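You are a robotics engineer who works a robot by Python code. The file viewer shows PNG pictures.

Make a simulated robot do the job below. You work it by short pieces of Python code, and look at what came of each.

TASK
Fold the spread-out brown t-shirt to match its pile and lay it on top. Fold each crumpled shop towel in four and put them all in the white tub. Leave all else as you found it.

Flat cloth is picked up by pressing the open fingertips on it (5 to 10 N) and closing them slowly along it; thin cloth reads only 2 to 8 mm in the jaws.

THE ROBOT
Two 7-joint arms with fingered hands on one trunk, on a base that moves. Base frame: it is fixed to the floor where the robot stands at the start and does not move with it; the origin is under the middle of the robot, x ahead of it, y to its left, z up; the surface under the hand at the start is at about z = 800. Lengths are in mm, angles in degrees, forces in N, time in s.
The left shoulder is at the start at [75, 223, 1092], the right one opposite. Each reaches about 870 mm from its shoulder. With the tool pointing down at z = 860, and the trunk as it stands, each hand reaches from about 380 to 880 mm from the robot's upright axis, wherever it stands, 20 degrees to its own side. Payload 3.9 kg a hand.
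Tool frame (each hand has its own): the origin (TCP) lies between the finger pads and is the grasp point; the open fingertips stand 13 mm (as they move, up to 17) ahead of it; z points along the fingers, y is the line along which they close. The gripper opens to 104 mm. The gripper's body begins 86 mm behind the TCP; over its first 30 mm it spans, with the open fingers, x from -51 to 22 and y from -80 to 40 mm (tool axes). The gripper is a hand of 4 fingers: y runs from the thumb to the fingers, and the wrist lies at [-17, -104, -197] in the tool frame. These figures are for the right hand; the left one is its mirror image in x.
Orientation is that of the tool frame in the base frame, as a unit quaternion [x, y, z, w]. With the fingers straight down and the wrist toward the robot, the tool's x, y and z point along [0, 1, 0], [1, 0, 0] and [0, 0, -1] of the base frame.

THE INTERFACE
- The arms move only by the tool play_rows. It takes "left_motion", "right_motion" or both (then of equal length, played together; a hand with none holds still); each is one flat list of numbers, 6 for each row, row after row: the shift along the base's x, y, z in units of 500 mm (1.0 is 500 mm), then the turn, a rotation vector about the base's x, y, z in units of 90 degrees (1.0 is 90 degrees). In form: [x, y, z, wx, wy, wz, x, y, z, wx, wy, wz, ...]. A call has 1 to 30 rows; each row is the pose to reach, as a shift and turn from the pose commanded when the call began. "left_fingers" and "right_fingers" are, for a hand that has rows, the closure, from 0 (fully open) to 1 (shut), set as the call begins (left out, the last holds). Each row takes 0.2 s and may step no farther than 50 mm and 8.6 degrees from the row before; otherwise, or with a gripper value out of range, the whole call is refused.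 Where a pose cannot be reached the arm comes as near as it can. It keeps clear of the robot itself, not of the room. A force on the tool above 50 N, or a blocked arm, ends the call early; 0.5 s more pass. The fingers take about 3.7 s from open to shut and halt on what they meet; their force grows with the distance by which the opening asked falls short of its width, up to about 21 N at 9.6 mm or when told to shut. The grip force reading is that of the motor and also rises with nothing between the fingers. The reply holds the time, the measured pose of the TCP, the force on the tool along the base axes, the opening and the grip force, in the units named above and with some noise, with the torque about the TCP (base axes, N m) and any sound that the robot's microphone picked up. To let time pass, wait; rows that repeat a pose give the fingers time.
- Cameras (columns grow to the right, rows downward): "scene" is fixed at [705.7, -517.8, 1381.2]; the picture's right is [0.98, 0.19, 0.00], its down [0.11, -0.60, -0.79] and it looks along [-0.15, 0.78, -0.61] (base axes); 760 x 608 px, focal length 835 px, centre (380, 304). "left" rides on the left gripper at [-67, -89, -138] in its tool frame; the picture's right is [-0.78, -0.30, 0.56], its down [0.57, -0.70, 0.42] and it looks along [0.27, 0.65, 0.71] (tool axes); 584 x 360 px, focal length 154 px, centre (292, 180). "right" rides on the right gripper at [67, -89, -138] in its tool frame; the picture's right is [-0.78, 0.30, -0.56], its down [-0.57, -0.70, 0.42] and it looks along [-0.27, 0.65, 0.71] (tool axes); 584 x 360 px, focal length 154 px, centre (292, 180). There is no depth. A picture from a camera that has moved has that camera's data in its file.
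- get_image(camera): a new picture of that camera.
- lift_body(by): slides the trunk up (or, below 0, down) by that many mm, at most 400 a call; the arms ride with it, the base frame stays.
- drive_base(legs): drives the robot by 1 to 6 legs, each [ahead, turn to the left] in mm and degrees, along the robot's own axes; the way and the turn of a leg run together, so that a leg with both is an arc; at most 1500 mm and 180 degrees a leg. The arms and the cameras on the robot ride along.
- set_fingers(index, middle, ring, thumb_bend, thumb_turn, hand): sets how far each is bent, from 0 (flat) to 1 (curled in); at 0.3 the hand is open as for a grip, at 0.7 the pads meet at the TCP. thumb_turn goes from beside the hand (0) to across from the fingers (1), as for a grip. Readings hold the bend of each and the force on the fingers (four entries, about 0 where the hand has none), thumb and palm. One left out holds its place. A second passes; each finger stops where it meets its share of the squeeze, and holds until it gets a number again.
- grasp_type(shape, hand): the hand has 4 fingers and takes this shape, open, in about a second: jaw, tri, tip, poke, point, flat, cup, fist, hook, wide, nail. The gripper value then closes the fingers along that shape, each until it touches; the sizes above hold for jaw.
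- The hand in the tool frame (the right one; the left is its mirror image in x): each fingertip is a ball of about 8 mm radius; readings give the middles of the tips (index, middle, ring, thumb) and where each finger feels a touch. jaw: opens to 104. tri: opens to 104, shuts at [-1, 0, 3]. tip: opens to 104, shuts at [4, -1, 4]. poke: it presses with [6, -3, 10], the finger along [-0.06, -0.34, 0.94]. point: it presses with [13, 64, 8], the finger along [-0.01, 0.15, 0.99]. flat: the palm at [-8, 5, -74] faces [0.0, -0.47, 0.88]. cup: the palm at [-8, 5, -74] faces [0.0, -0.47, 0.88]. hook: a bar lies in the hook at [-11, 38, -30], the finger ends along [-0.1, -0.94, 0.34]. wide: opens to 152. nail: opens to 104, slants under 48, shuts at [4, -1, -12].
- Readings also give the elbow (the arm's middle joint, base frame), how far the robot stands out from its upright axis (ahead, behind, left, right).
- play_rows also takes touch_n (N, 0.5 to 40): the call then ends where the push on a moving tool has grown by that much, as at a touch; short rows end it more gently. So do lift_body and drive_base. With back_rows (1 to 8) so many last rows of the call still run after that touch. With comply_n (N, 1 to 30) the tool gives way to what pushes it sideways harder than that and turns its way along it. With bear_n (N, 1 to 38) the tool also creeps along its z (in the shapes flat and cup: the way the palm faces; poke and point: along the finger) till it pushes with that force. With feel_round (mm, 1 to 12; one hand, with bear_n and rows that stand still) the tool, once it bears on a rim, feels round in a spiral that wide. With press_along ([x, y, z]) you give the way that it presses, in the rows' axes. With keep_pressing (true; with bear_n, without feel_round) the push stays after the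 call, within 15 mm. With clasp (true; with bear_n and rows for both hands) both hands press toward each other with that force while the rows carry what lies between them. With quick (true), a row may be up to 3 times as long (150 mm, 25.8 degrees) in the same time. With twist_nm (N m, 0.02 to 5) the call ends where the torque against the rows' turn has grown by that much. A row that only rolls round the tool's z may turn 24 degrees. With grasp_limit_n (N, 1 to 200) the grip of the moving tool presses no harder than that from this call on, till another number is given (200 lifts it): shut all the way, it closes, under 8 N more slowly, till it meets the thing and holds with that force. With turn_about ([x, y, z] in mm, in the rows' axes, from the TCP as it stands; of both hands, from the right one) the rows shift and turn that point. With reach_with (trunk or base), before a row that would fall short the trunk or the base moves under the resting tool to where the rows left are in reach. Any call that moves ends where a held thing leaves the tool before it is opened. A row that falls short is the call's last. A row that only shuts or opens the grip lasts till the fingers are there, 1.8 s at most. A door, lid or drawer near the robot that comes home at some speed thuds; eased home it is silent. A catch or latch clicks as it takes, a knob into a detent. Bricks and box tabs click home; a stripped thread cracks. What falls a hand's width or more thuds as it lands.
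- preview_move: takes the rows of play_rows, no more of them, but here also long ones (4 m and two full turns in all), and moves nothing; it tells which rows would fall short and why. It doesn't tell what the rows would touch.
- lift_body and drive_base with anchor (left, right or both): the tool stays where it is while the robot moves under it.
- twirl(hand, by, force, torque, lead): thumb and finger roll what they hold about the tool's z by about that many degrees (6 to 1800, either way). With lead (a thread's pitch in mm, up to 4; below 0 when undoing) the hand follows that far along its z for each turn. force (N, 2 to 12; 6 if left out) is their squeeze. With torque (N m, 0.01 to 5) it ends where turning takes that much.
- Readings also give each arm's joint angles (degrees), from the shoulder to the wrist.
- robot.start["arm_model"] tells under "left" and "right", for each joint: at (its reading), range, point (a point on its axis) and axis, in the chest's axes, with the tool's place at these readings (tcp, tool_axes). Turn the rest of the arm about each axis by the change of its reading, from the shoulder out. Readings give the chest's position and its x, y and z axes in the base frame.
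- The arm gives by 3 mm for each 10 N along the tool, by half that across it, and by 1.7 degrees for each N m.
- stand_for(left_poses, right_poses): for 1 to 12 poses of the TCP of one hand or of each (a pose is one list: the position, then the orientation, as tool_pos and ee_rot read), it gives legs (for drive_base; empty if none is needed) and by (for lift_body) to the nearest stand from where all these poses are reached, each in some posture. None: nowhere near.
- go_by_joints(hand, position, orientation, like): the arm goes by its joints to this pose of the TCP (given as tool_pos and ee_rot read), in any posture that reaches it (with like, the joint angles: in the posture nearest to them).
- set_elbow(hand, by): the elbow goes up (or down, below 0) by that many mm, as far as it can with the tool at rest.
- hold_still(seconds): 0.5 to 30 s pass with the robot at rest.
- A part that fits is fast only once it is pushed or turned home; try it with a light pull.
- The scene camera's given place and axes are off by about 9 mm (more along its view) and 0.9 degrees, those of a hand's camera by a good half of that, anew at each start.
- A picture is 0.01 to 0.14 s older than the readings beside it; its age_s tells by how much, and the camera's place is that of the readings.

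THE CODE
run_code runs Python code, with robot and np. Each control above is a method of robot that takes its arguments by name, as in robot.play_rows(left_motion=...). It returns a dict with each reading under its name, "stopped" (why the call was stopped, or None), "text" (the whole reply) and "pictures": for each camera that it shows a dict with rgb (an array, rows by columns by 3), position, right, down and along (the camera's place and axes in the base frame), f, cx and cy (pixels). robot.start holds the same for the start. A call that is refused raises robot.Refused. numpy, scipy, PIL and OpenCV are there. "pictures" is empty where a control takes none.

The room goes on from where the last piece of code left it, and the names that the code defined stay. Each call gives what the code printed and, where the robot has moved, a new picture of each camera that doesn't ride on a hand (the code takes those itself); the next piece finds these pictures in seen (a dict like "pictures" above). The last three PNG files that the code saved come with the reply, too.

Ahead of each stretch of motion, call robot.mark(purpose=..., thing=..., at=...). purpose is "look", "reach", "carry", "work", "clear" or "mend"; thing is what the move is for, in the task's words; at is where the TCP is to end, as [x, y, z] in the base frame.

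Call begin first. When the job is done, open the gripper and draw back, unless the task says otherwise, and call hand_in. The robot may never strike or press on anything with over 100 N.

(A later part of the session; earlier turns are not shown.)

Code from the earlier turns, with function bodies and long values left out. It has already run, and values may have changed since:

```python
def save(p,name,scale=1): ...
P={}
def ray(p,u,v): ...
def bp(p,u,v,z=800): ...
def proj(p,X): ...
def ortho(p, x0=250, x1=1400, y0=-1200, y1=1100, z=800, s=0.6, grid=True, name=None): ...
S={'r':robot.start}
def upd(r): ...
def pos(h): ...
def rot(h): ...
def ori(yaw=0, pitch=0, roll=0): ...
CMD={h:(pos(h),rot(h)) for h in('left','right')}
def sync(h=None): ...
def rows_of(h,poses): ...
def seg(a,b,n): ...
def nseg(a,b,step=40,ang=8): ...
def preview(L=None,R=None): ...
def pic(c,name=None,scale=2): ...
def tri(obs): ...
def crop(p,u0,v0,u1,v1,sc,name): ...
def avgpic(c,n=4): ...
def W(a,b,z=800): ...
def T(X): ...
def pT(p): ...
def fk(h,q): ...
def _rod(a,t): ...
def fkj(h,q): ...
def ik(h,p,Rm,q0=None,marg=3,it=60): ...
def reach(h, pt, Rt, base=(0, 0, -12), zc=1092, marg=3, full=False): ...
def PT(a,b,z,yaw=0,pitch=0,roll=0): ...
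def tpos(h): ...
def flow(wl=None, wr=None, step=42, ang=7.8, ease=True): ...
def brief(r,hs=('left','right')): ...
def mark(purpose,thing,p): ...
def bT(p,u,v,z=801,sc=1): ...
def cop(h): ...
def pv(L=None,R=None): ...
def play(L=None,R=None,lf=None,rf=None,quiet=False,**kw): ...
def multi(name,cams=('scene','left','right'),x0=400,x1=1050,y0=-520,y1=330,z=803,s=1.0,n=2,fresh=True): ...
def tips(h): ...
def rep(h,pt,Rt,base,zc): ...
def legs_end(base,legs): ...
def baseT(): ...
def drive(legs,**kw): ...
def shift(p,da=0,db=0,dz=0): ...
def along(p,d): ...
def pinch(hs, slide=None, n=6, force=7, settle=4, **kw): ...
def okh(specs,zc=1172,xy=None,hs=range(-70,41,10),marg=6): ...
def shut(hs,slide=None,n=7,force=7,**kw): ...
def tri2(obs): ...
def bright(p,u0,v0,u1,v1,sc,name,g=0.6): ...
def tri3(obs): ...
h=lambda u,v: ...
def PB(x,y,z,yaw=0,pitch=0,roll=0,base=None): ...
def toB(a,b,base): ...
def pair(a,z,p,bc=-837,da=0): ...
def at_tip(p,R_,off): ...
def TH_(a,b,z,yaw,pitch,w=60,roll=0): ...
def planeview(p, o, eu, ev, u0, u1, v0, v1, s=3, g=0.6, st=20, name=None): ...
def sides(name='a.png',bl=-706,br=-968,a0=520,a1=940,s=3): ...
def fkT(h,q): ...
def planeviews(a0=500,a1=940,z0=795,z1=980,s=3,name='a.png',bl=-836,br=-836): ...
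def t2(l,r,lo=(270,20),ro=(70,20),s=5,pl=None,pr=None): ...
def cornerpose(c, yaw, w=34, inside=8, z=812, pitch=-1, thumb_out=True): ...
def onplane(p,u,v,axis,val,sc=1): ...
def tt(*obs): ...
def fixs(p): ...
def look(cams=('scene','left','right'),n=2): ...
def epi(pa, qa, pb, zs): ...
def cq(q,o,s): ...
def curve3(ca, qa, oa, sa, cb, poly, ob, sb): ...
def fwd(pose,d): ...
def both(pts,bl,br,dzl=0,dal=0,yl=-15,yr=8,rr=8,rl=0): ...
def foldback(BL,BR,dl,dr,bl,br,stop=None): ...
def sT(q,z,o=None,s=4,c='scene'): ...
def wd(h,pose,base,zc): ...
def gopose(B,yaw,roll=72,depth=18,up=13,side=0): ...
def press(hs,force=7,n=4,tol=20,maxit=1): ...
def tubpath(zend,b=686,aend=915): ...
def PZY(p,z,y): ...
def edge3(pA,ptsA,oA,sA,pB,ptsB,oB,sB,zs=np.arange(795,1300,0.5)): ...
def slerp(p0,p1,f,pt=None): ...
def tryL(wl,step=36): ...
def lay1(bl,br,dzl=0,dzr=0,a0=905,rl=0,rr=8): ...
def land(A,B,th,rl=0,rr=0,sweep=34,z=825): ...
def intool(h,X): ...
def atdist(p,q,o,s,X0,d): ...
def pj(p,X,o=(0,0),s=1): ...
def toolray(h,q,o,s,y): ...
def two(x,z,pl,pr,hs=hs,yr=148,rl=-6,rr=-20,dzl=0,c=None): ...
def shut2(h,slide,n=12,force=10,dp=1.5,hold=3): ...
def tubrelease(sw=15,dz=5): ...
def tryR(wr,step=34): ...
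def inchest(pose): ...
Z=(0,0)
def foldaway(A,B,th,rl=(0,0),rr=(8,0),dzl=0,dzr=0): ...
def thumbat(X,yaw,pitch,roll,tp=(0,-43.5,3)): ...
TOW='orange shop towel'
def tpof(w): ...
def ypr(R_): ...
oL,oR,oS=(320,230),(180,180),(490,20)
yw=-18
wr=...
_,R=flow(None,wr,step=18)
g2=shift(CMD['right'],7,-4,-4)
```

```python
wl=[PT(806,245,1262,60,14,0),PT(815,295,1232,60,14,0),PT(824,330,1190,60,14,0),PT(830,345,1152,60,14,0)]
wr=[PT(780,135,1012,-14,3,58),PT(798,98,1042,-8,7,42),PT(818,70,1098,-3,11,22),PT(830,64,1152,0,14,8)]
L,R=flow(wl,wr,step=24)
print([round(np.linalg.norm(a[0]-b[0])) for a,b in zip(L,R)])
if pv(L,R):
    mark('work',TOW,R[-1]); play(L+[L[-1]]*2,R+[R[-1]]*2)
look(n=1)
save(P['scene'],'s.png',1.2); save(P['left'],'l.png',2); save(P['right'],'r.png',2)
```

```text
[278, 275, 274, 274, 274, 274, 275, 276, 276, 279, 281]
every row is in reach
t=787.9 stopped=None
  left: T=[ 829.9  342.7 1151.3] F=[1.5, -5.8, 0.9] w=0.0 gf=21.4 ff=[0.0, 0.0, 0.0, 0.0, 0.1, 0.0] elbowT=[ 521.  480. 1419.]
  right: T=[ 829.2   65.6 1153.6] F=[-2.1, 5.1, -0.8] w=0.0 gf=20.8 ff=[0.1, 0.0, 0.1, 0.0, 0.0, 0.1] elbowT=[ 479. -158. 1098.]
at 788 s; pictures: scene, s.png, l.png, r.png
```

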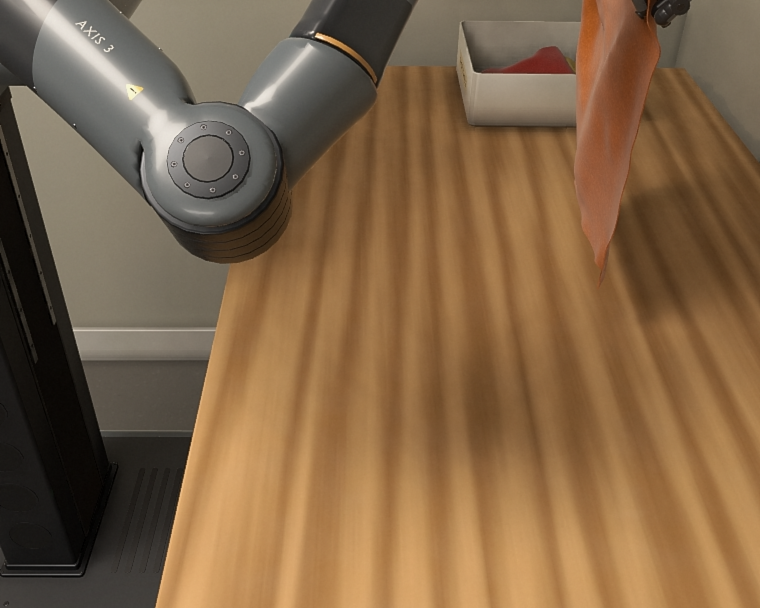

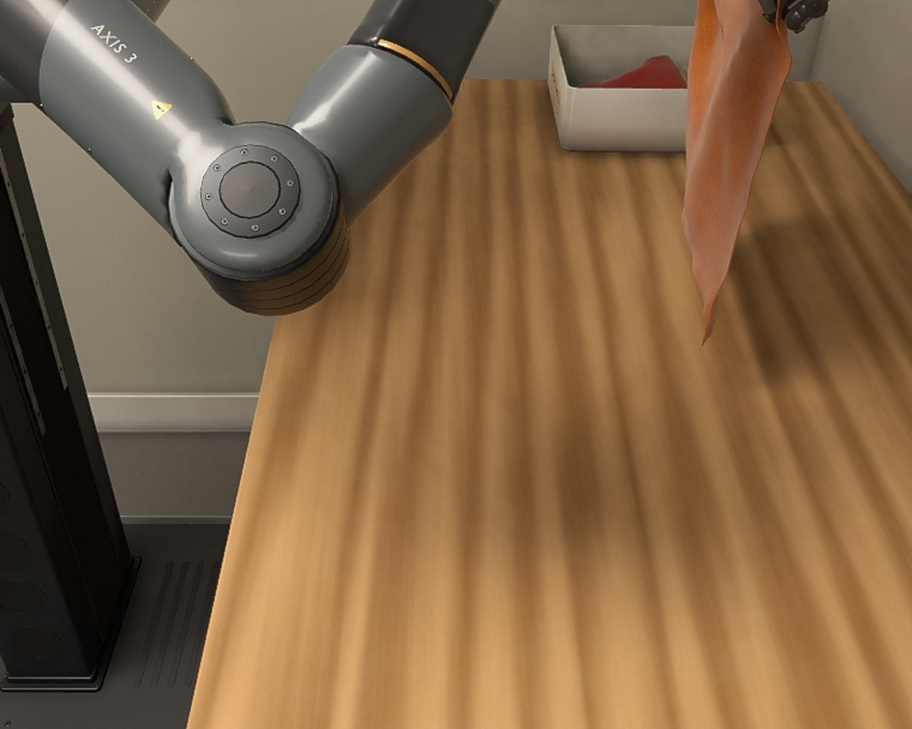

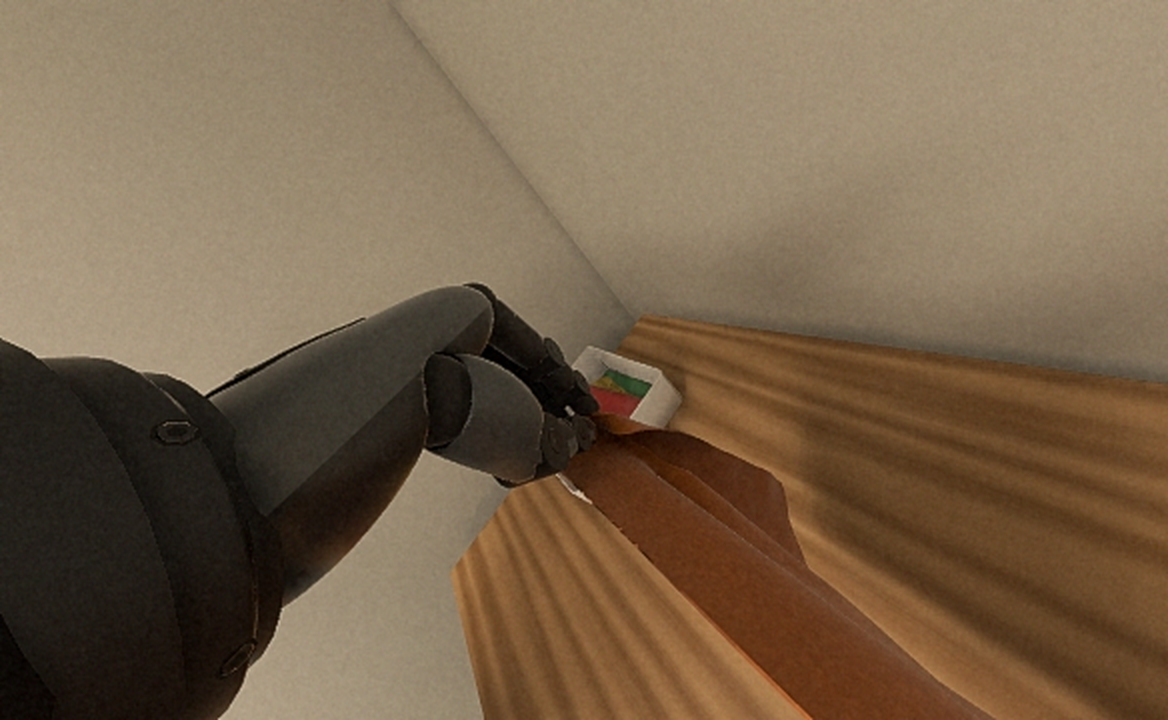

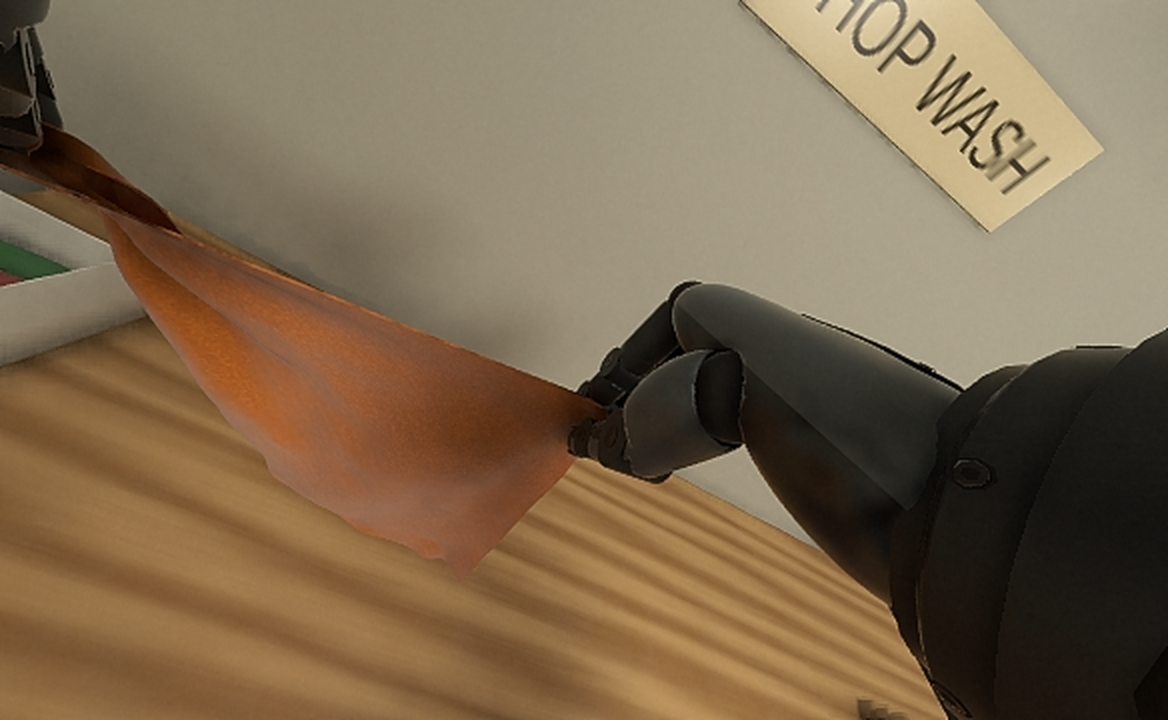

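```python
wl=[PT(822,348,1125,55,11,-8),PT(800,362,1090,42,6,-32),PT(775,352,1050,28,2,-58)]
wr=[PT(826,95,1195,-4,11,0),PT(815,150,1238,-10,8,-10),PT(805,205,1268,-15,5,-20)]
L,R=flow(wl,wr,step=24)
print([round(np.linalg.norm(a[0]-b[0])) for a,b in zip(L,R)])
back=fwd(wl[-1],-100); back=shift(back,0,0,-15)
L2=[wl[-1]]*3+seg(wl[-1],back,5)
if pv(L+L2,R+[R[-1]]*len(L2)):
    mark('carry',TOW,R[-1]); play(L,R)
    mark('clear',TOW,back); play(L2+[back],None,lf=0.72)
look(n=1); look(n=2)
save(P['scene'],'s.png',1.2); save(P['left'],'l.png',2); save(P['right'],'r.png',2)
```

```text
[276, 267, 261, 259, 258, 259, 259, 260, 261, 263, 265]
every row is in reach
t=794.2 stopped=None
  left: T=[ 773.3  351.5 1051.1] F=[0.9, -1.4, 3.2] w=0.0 gf=21.2 ff=[0.0, 0.1, 0.0, 0.0, 0.0, 0.0] elbowT=[ 398.  715. 1249.]
  right: T=[ 804.1  207.1 1267.5] F=[-2.0, 1.1, -4.1] w=0.0 gf=21.3 ff=[0.1, 0.0, 0.0, 0.1, 0.1, 0.0] elbowT=[ 562.  -16. 1330.]
t=797.3 stopped=None
  left: T=[ 732.3  425.2 1087.3] F=[0.1, -0.3, -0.1] w=30.5 gf=0.1 ff=[0.0, 0.0, 0.0, 0.1, 0.0, 0.0] elbowT=[ 298.  734. 1284.]
at 799 s; pictures: scene, s.png, l.png, r.png
```

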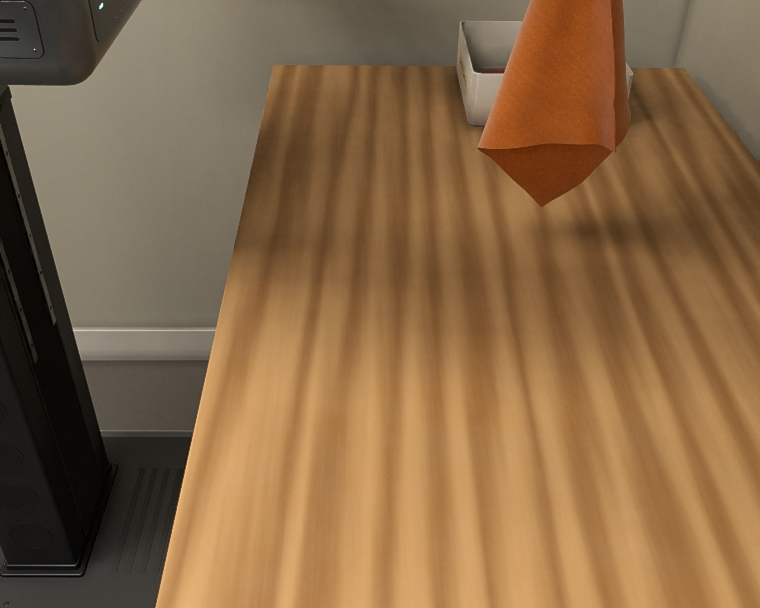

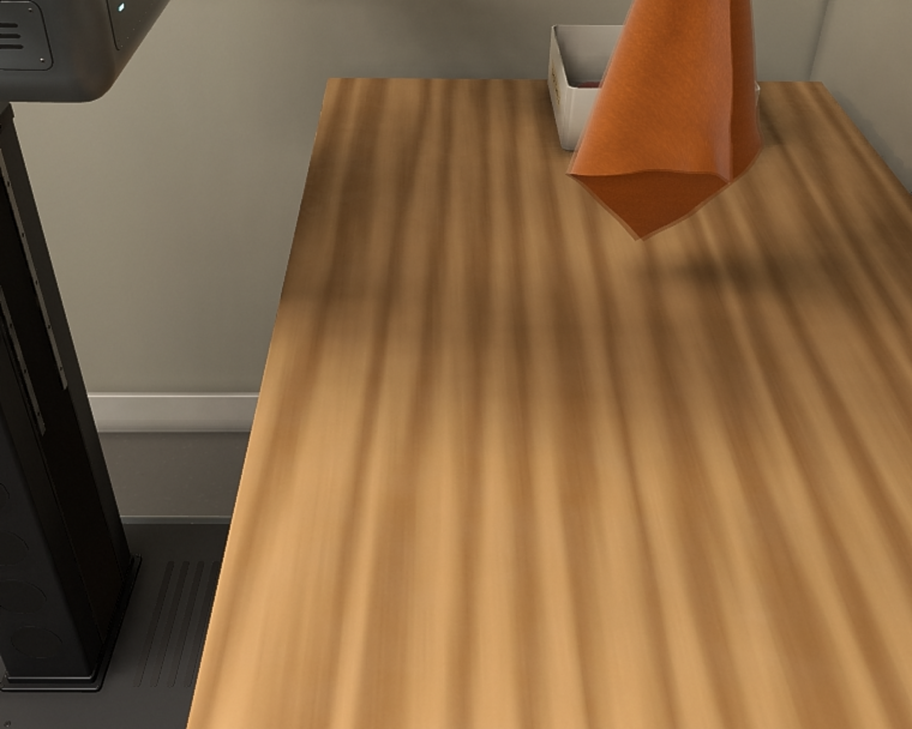

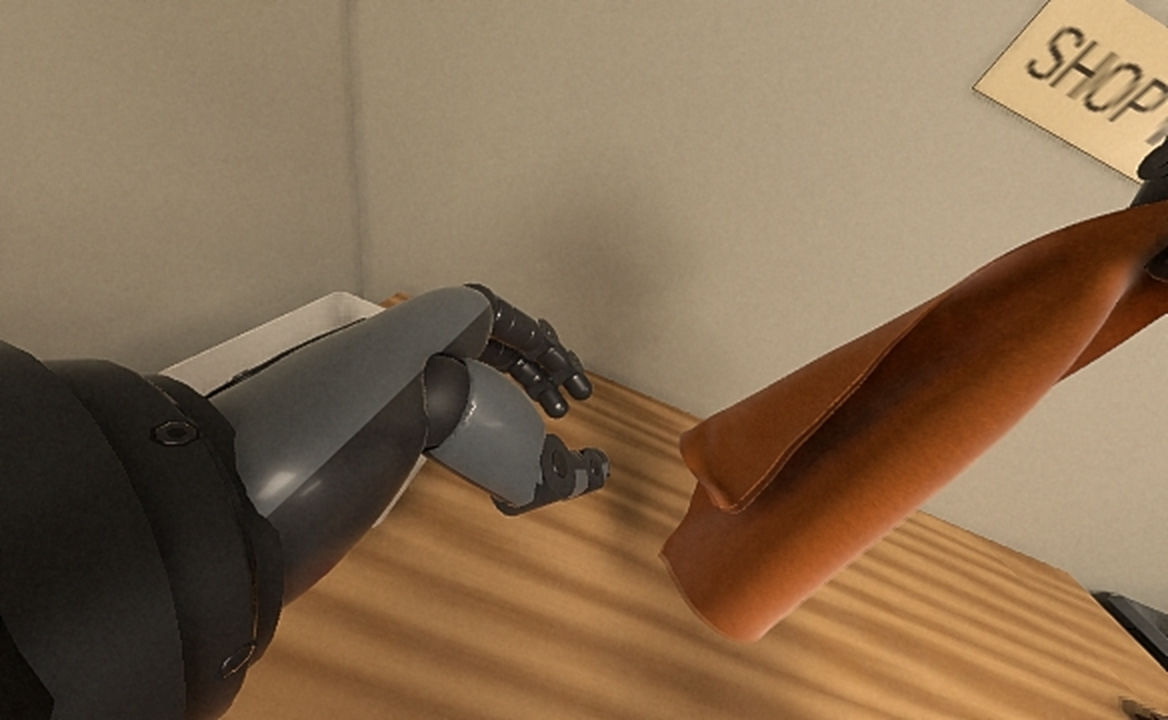

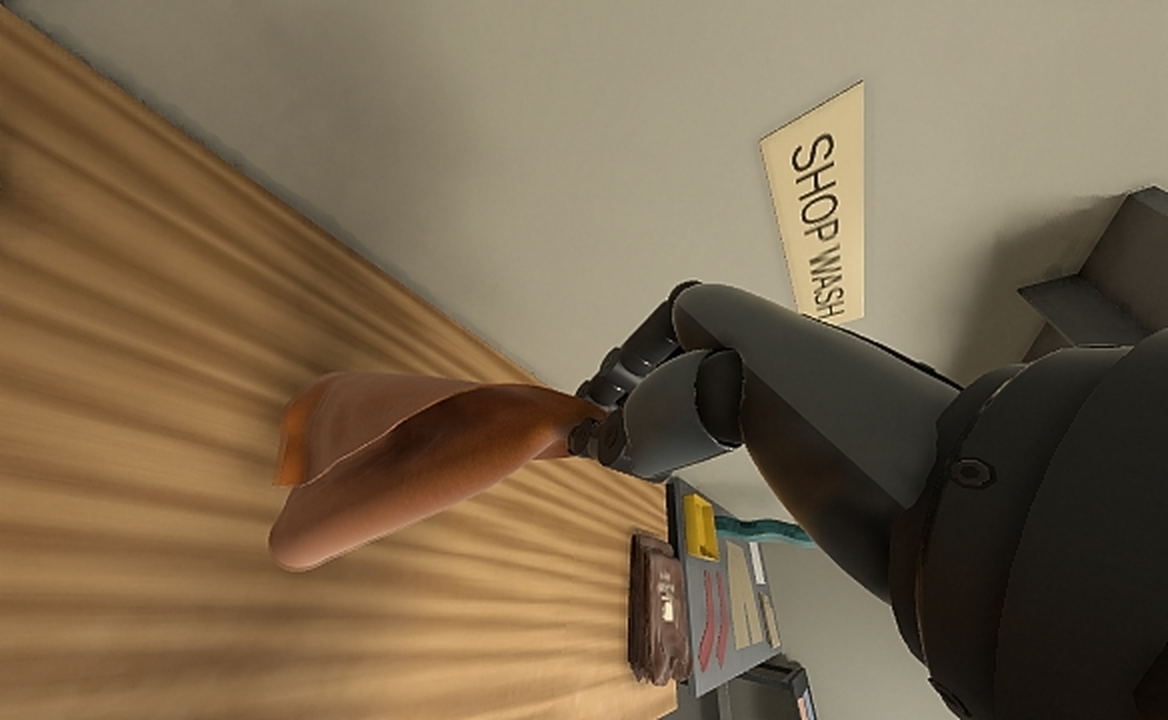

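```python
look(n=1); look(n=2)
oL,oR=(320,170),(125,175)
bright(P['left'],320,170,460,330,7,'l.png',0.6); bright(P['right'],125,175,255,295,8,'r.png',0.6)
```

```text
at 803 s; pictures: l.png, r.png
```

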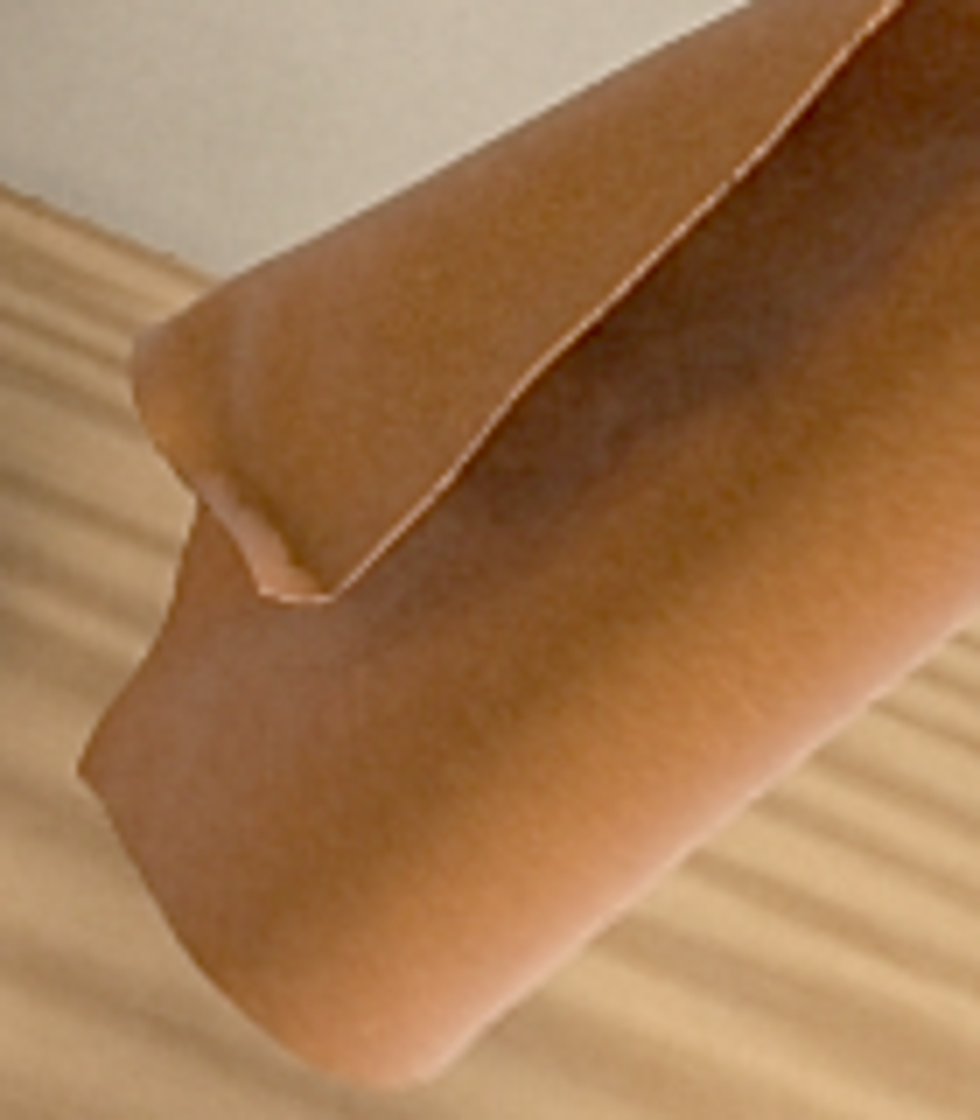

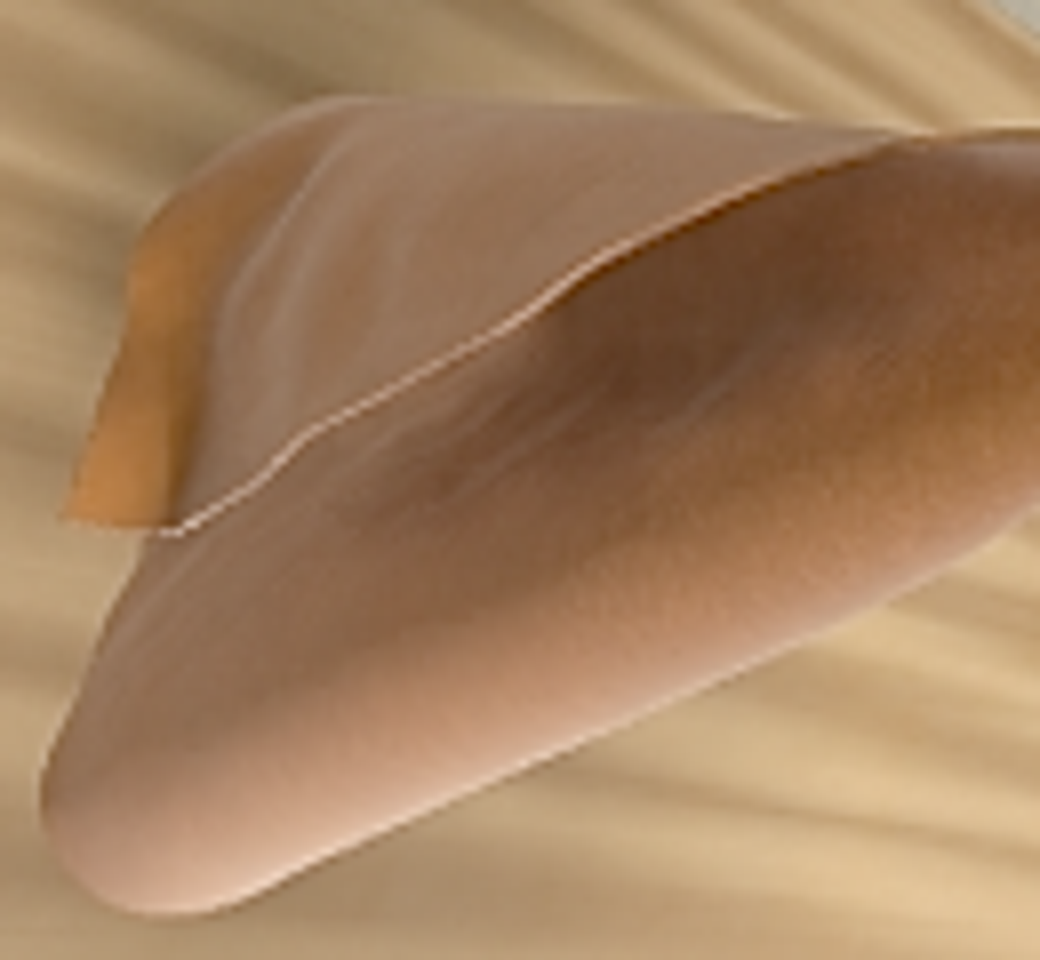

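```python
print('tip',tt(('left',(262,595),oL,7),('right',(64,517),oR,8)))
print('kink',tt(('left',(330,598),oL,7),('right',(178,532),oR,8)))
edge3(P['left'],[(440,485),(530,380),(650,265),(770,140),(890,10)],oL,7,P['right'],[(178,532),(260,478),(310,432),(520,320),(590,265),(760,185),(900,140)],oR,8)
edge3(P['left'],[(230,535),(195,490),(140,410)],oL,7,P['right'],[(64,517),(100,400),(135,250),(200,170),(320,100)],oR,8)
print('bottom',tt(('left',(80,770),oL,7),('scene',(542,206),Z,1)))
print('nearfold',tt(('left',(400,1085),oL,7),('scene',(478,149),Z,1),('right',(170,912),oR,8)))
for y in (-45,-60,-75): print(y,end=' '); tryR([PT(800,205,1268,y,5,-20)])
```

```text
tip (array([ 771.,  278., 1010.]), [[0.2, 0.2], [-0.1, -0.2]])
kink (array([ 772.,  262., 1015.]), [[0.7, 0.8], [-0.4, -0.8]])
(440, 485) [ 784.  261. 1054.] 0.0
(530, 380) [ 798.  255. 1081.] 0.1
(650, 265) [ 804.  255. 1117.] 0.1
(770, 140) [ 804.  261. 1152.] 0.1
(890, 10) [ 820.  251. 1178.] 0.9
(230, 535) [ 788.  282. 1005.] 0.1
(195, 490) [804. 286. 998.] 0.1
(140, 410) [839. 290. 981.] 0.1
bottom (array([796., 234., 845.]), [[-0.1, 0.9], [1.5, -0.7]])
nearfold (array([705., 205., 939.]), [[-0.4, 2.0], [0.2, -1.1], [1.4, -1.4]])
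-45 5 every row is in reach
-60 7 every row is in reach
-75 9 right hand would fall short: row 7, 8, 9 (row 7: the arm would meet the robot's body; short by 0.0 mm and 3.0 degrees; the last pose is in reach with the trunk moved by 150.0 mm; with reach_with the robot looks for a place from which the rows are in reach)
at 803 s; pictures: scene
```

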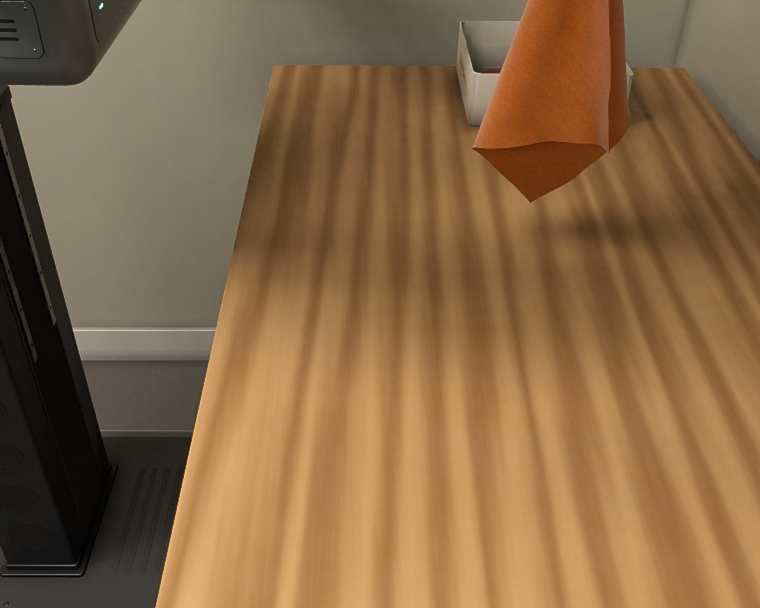

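```python
B=(800,275,1012)
wr=[PT(785,208,1268,-55,5,-20)]
wl=[fwd(gopose(B,45,roll=-72,depth=16,up=16),-120)]
L,R=flow(wl,wr,step=24,ang=5); print(len(L))
if pv(L,R):
    mark('reach',TOW,L[-1]); play(L+[L[-1]]*2,R+[R[-1]]*2)
look(n=1); look(n=1); look(n=2)
bright(P['left'],260,130,460,330,5,'l.png',0.6); bright(P['right'],125,175,255,295,8,'r.png',0.6)
```

```text
10
every row is in reach
t=805.4 stopped=None
  left: T=[ 730.8  344.5 1064.4] F=[0.1, 0.3, 0.1] w=30.5 gf=0.1 ff=[0.0, 0.1, 0.0, 0.0, 0.0, 0.0] elbowT=[ 313.  675. 1043.]
  right: T=[ 785.   208.9 1268.5] F=[-0.8, 0.1, -2.0] w=0.0 gf=21.5 ff=[0.1, 0.0, 0.1, 0.0, 0.0, 0.1] elbowT=[ 511.   85. 1419.]
at 807 s; pictures: scene, l.png, r.png
```

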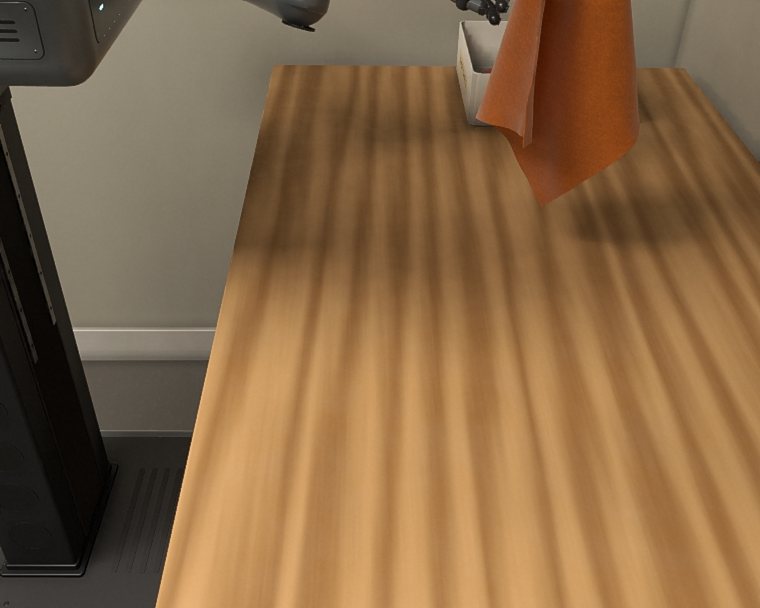

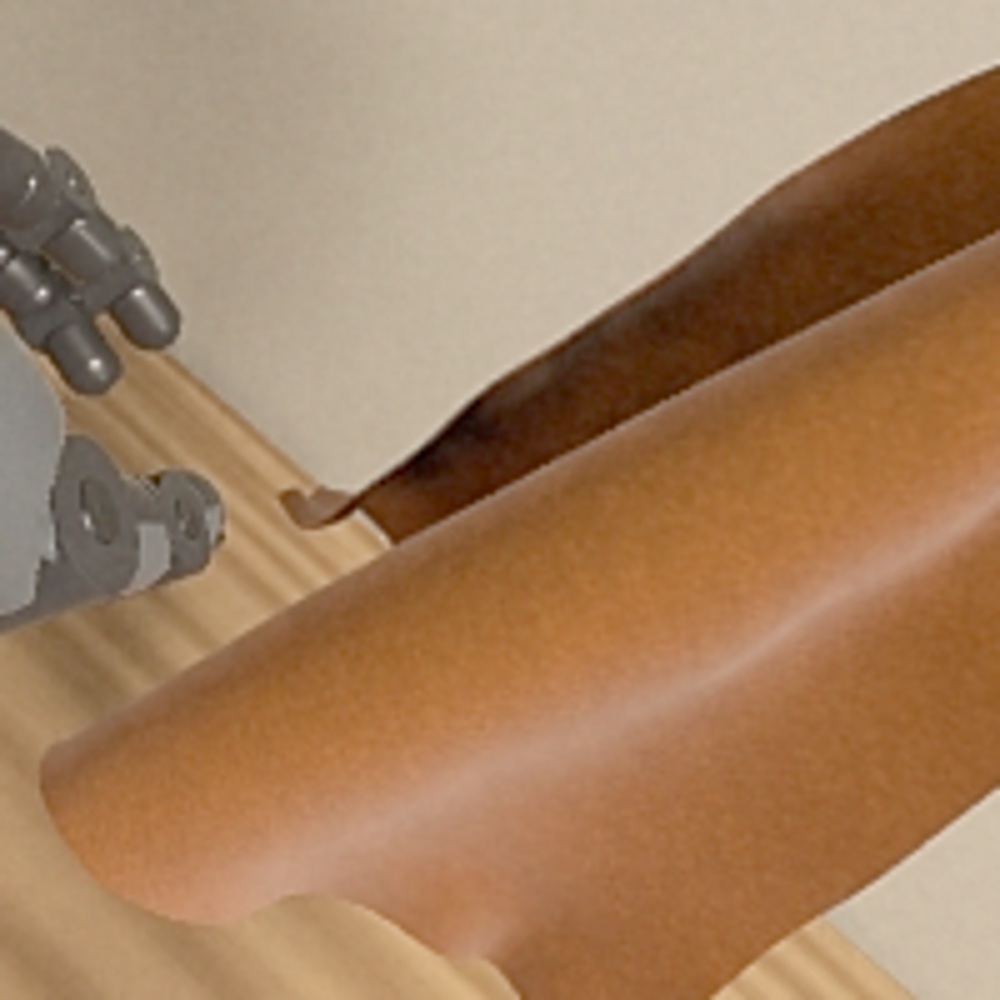

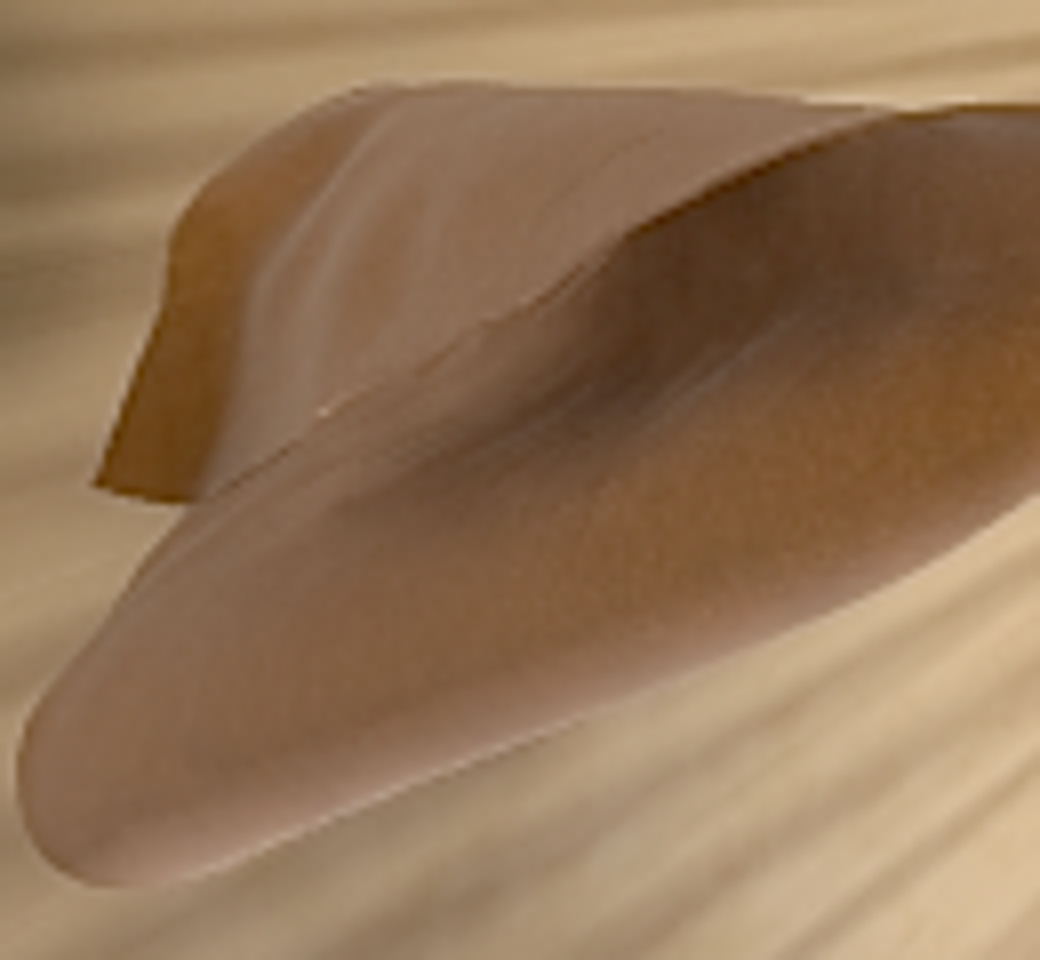

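```python
oL=(260,130)
print('tip',tt(('left',(281,494),oL,5),('right',(95,485),oR,8)))
print('kink',tt(('left',(310,527),oL,5),('right',(200,503),oR,8)))
edge3(P['left'],[(360,495),(430,440),(490,388),(680,265)],oL,5,P['right'],[(200,503),(320,415),(530,300),(625,237),(760,165),(900,112)],oR,8)
print(pj(P['right'],(760,260,1020),oR,8))
for q in [(330,520),(170,560),(25,750),(100,885)]: print(q,[atdist(P['right'],q,oR,8,tpos('right'),d)[1] for d in (260,340)])
look(n=2)
bright(P['left'],260,130,460,330,5,'l.png',0.6); bright(P['right'],125,175,255,295,8,'r.png',0.6)
```

```text
tip (array([ 807.,  283., 1013.]), [[0.3, 0.3], [-0.6, 0.2]])
kink (array([ 798.,  271., 1018.]), [[0.8, 0.6], [-1.3, 0.3]])
(360, 495) [ 800.  270. 1039.] 0.1
(430, 440) [ 805.  268. 1067.] 0.0
(490, 388) [ 809.  268. 1091.] 0.1
(680, 265) [ 817.  260. 1150.] 0.2
[311. 652.]
(330, 520) [array([ 784.,  248., 1012.]), array([776., 224., 929.])]
(170, 560) [array([ 788.,  276., 1017.]), array([782., 257., 932.])]
(25, 750) [array([ 766.,  303., 1027.]), array([754., 290., 940.])]
(100, 885) [array([ 739.,  299., 1029.]), array([719., 285., 944.])]
at 808 s; pictures: l.png, r.png
```

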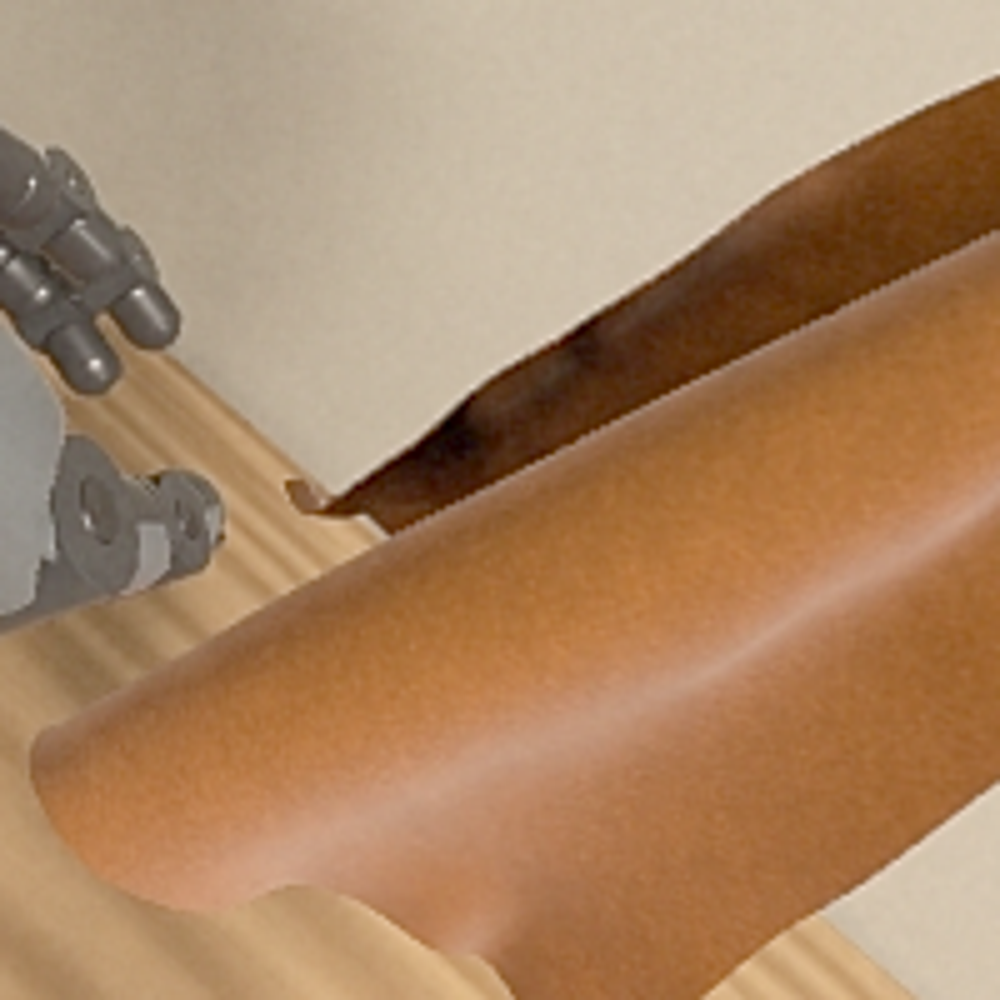

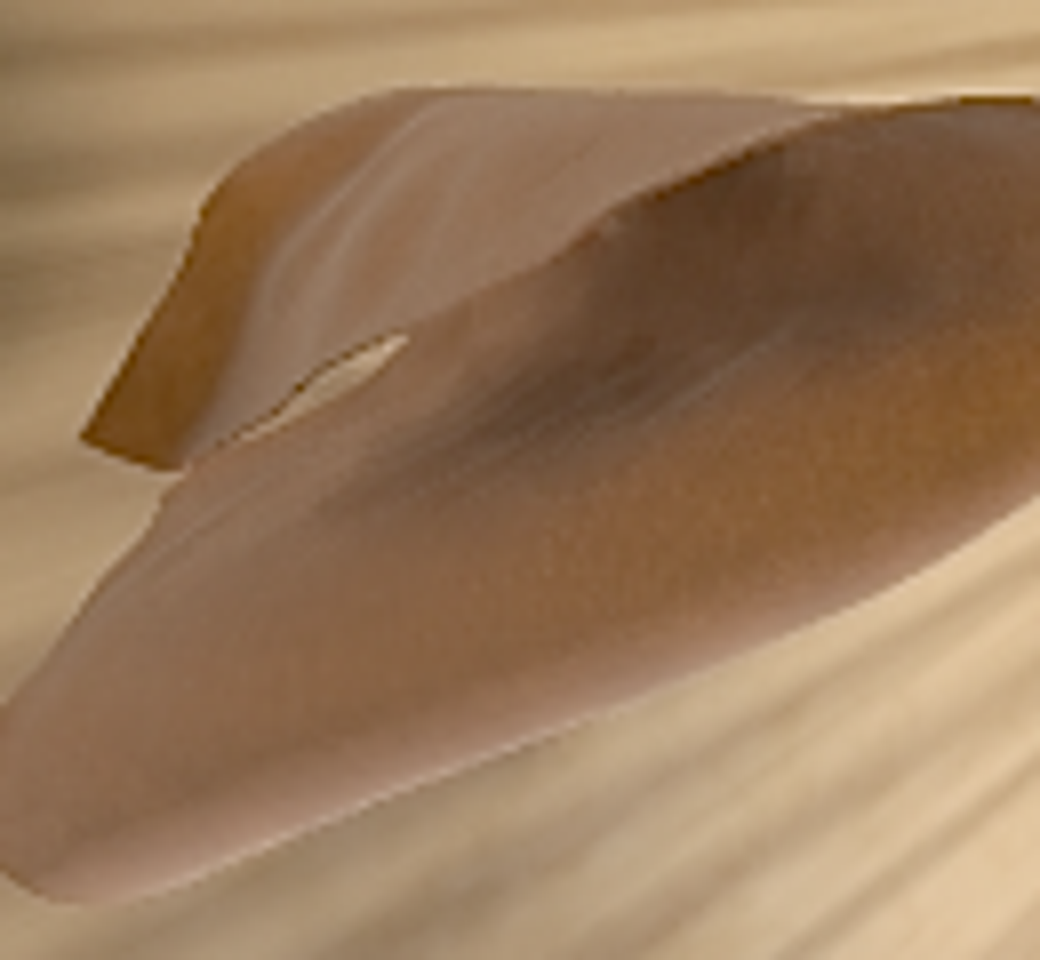

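```python
B=(801,273,1013)
g=gopose(B,42,roll=-72,depth=17,up=14,side=5)
mid=shift(fwd(gopose(B,42,roll=-72,depth=17,up=14,side=8),-45),0,0,3)
L,_=flow([mid],None,step=26); L=L+seg(mid,g,3)+[g]
if pv(L,None):
    mark('reach',TOW,g); play(L,None)
look()
bright(P['left'],234,140,364,260,8,'l.png',0.6); bright(P['right'],110,160,240,295,7.5,'r.png',0.6); print(tips('left'))
```

```text
every row is in reach
t=810.4 stopped=None
  left: T=[ 815.2  263.3 1026.3] F=[0.1, -0.2, 0.1] w=30.5 gf=0.1 ff=[0.0, 0.1, 0.1, 0.0, 0.0, 0.0] elbowT=[ 390.  593. 1000.]
[[ 835.  274. 1035.]
 [ 832.  278. 1015.]
 [ 825.  285.  997.]
 [ 799.  245. 1026.]]
at 811 s; pictures: scene, l.png, r.png
```

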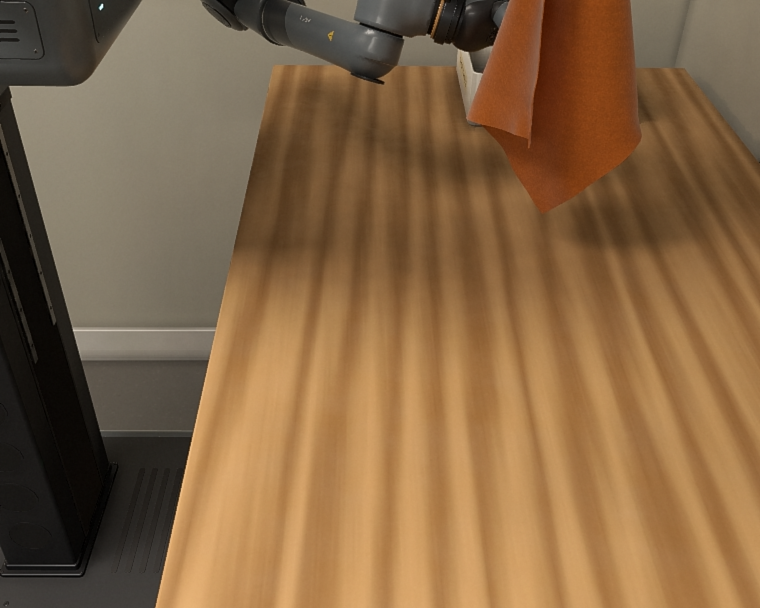

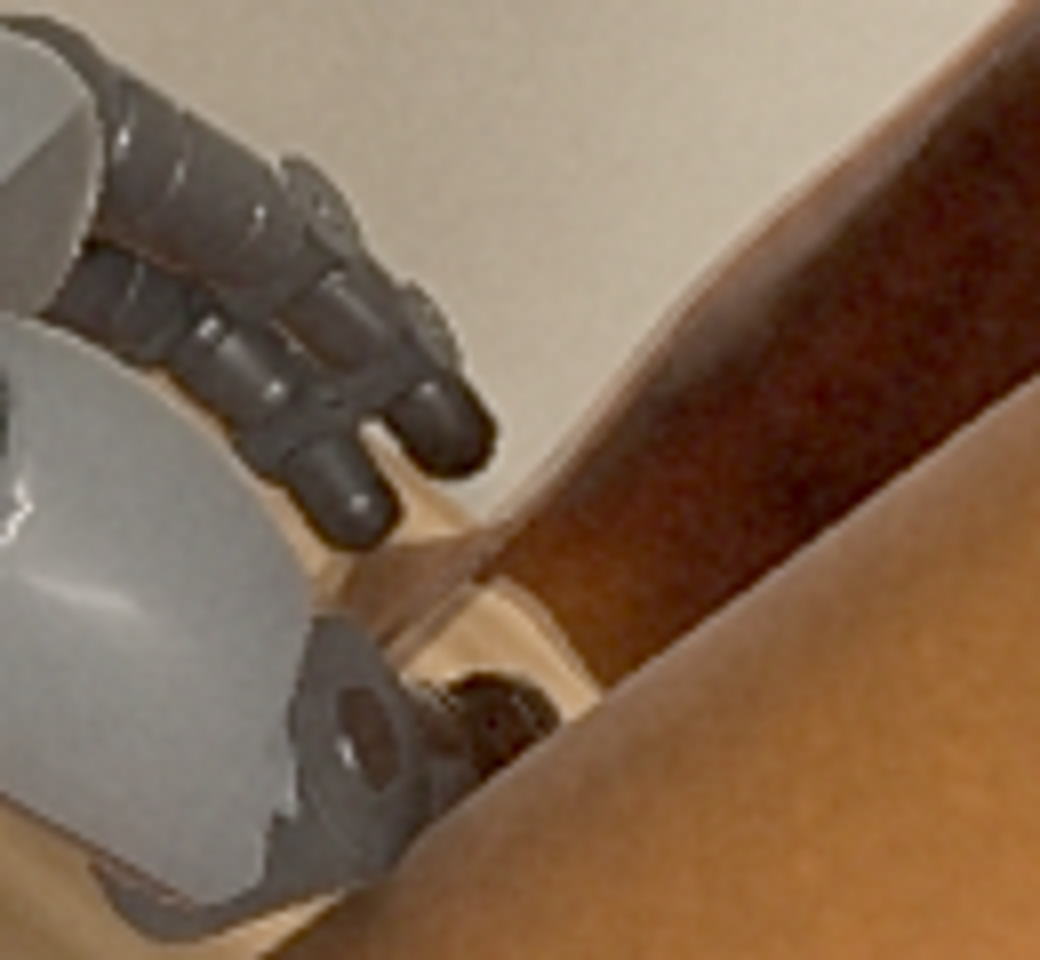

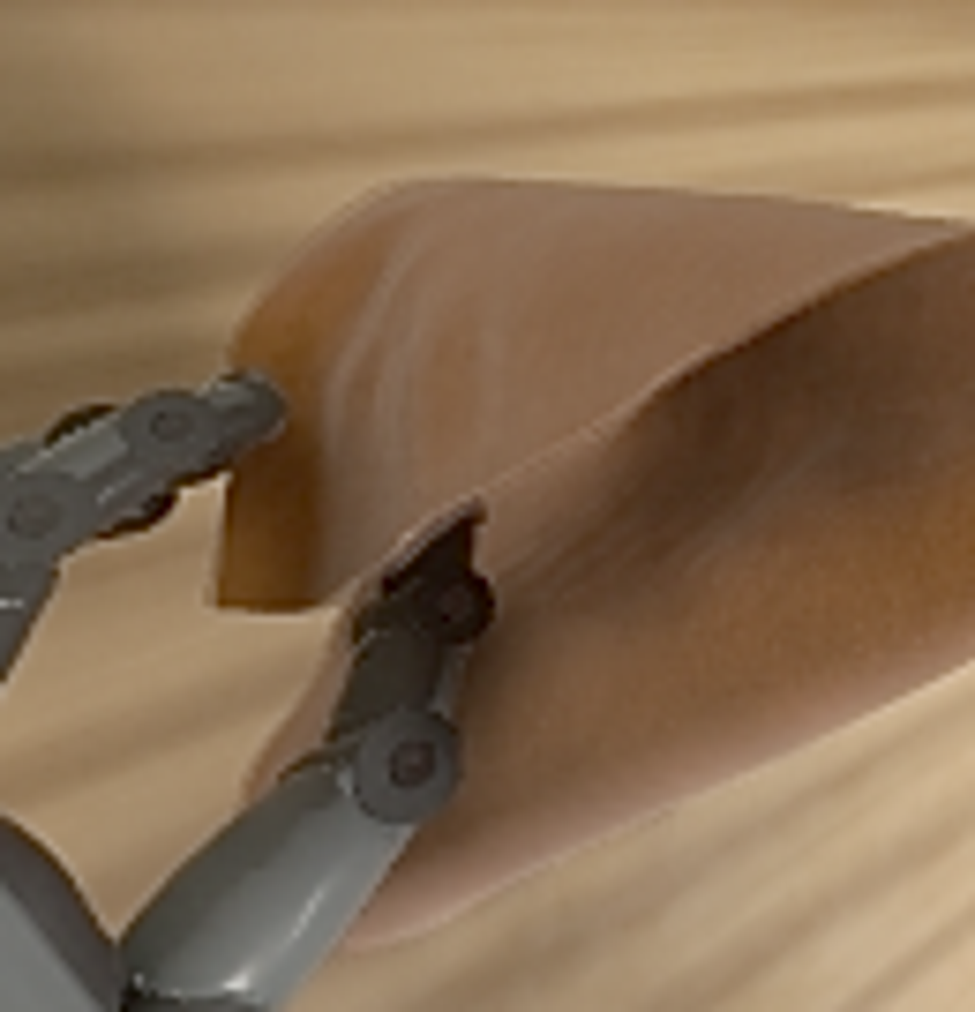

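```python
for q,d in [((215,603),266),((325,607),259),((420,525),232)]:
    X=atdist(P['right'],q,(110,160),7.5,tpos('right'),d)[1]; print(X,intool('left',X),pj(P['left'],X,(234,140),8))
```

```text
[ 799.  282. 1013.] [ 20.   1. -20.] [257. 601.]
[ 790.  266. 1016.] [ 16. -17. -15.] [334. 708.]
[ 801.  254. 1041.] [-13. -17.  -7.] [543. 608.]
at 811 s; pictures: none, as the robot has not moved
```

```python
p,R_=CMD['left']; g2=(p+R_.apply([1,-7,4]),R_)
mark('reach',TOW,g2); play(seg(CMD['left'],g2,4)+[g2]*3,None,lf=1)
look()
bright(P['left'],234,140,364,260,8,'l.png',0.6); bright(P['right'],110,160,240,295,7.5,'r.png',0.6)
print(np.linalg.norm(pos('left')-pos('right')),S['r']['left_fingertips'])
```

```text
t=813.5 stopped=None
  left: T=[ 813.   256.1 1024.7] F=[0.0, -0.1, -0.2] w=0.0 gf=0.0 ff=[0.0, 0.0, 0.1, 0.1, 0.0, 0.1] elbowT=[391. 588. 997.]
249.60709124542115 [[-6.3, 8.1, 4.0], [11.0, 2.8, 6.4], [30.3, 2.8, 0.3], [-0.9, -9.5, 4.0]]
at 814 s; pictures: scene, l.png, r.png
```

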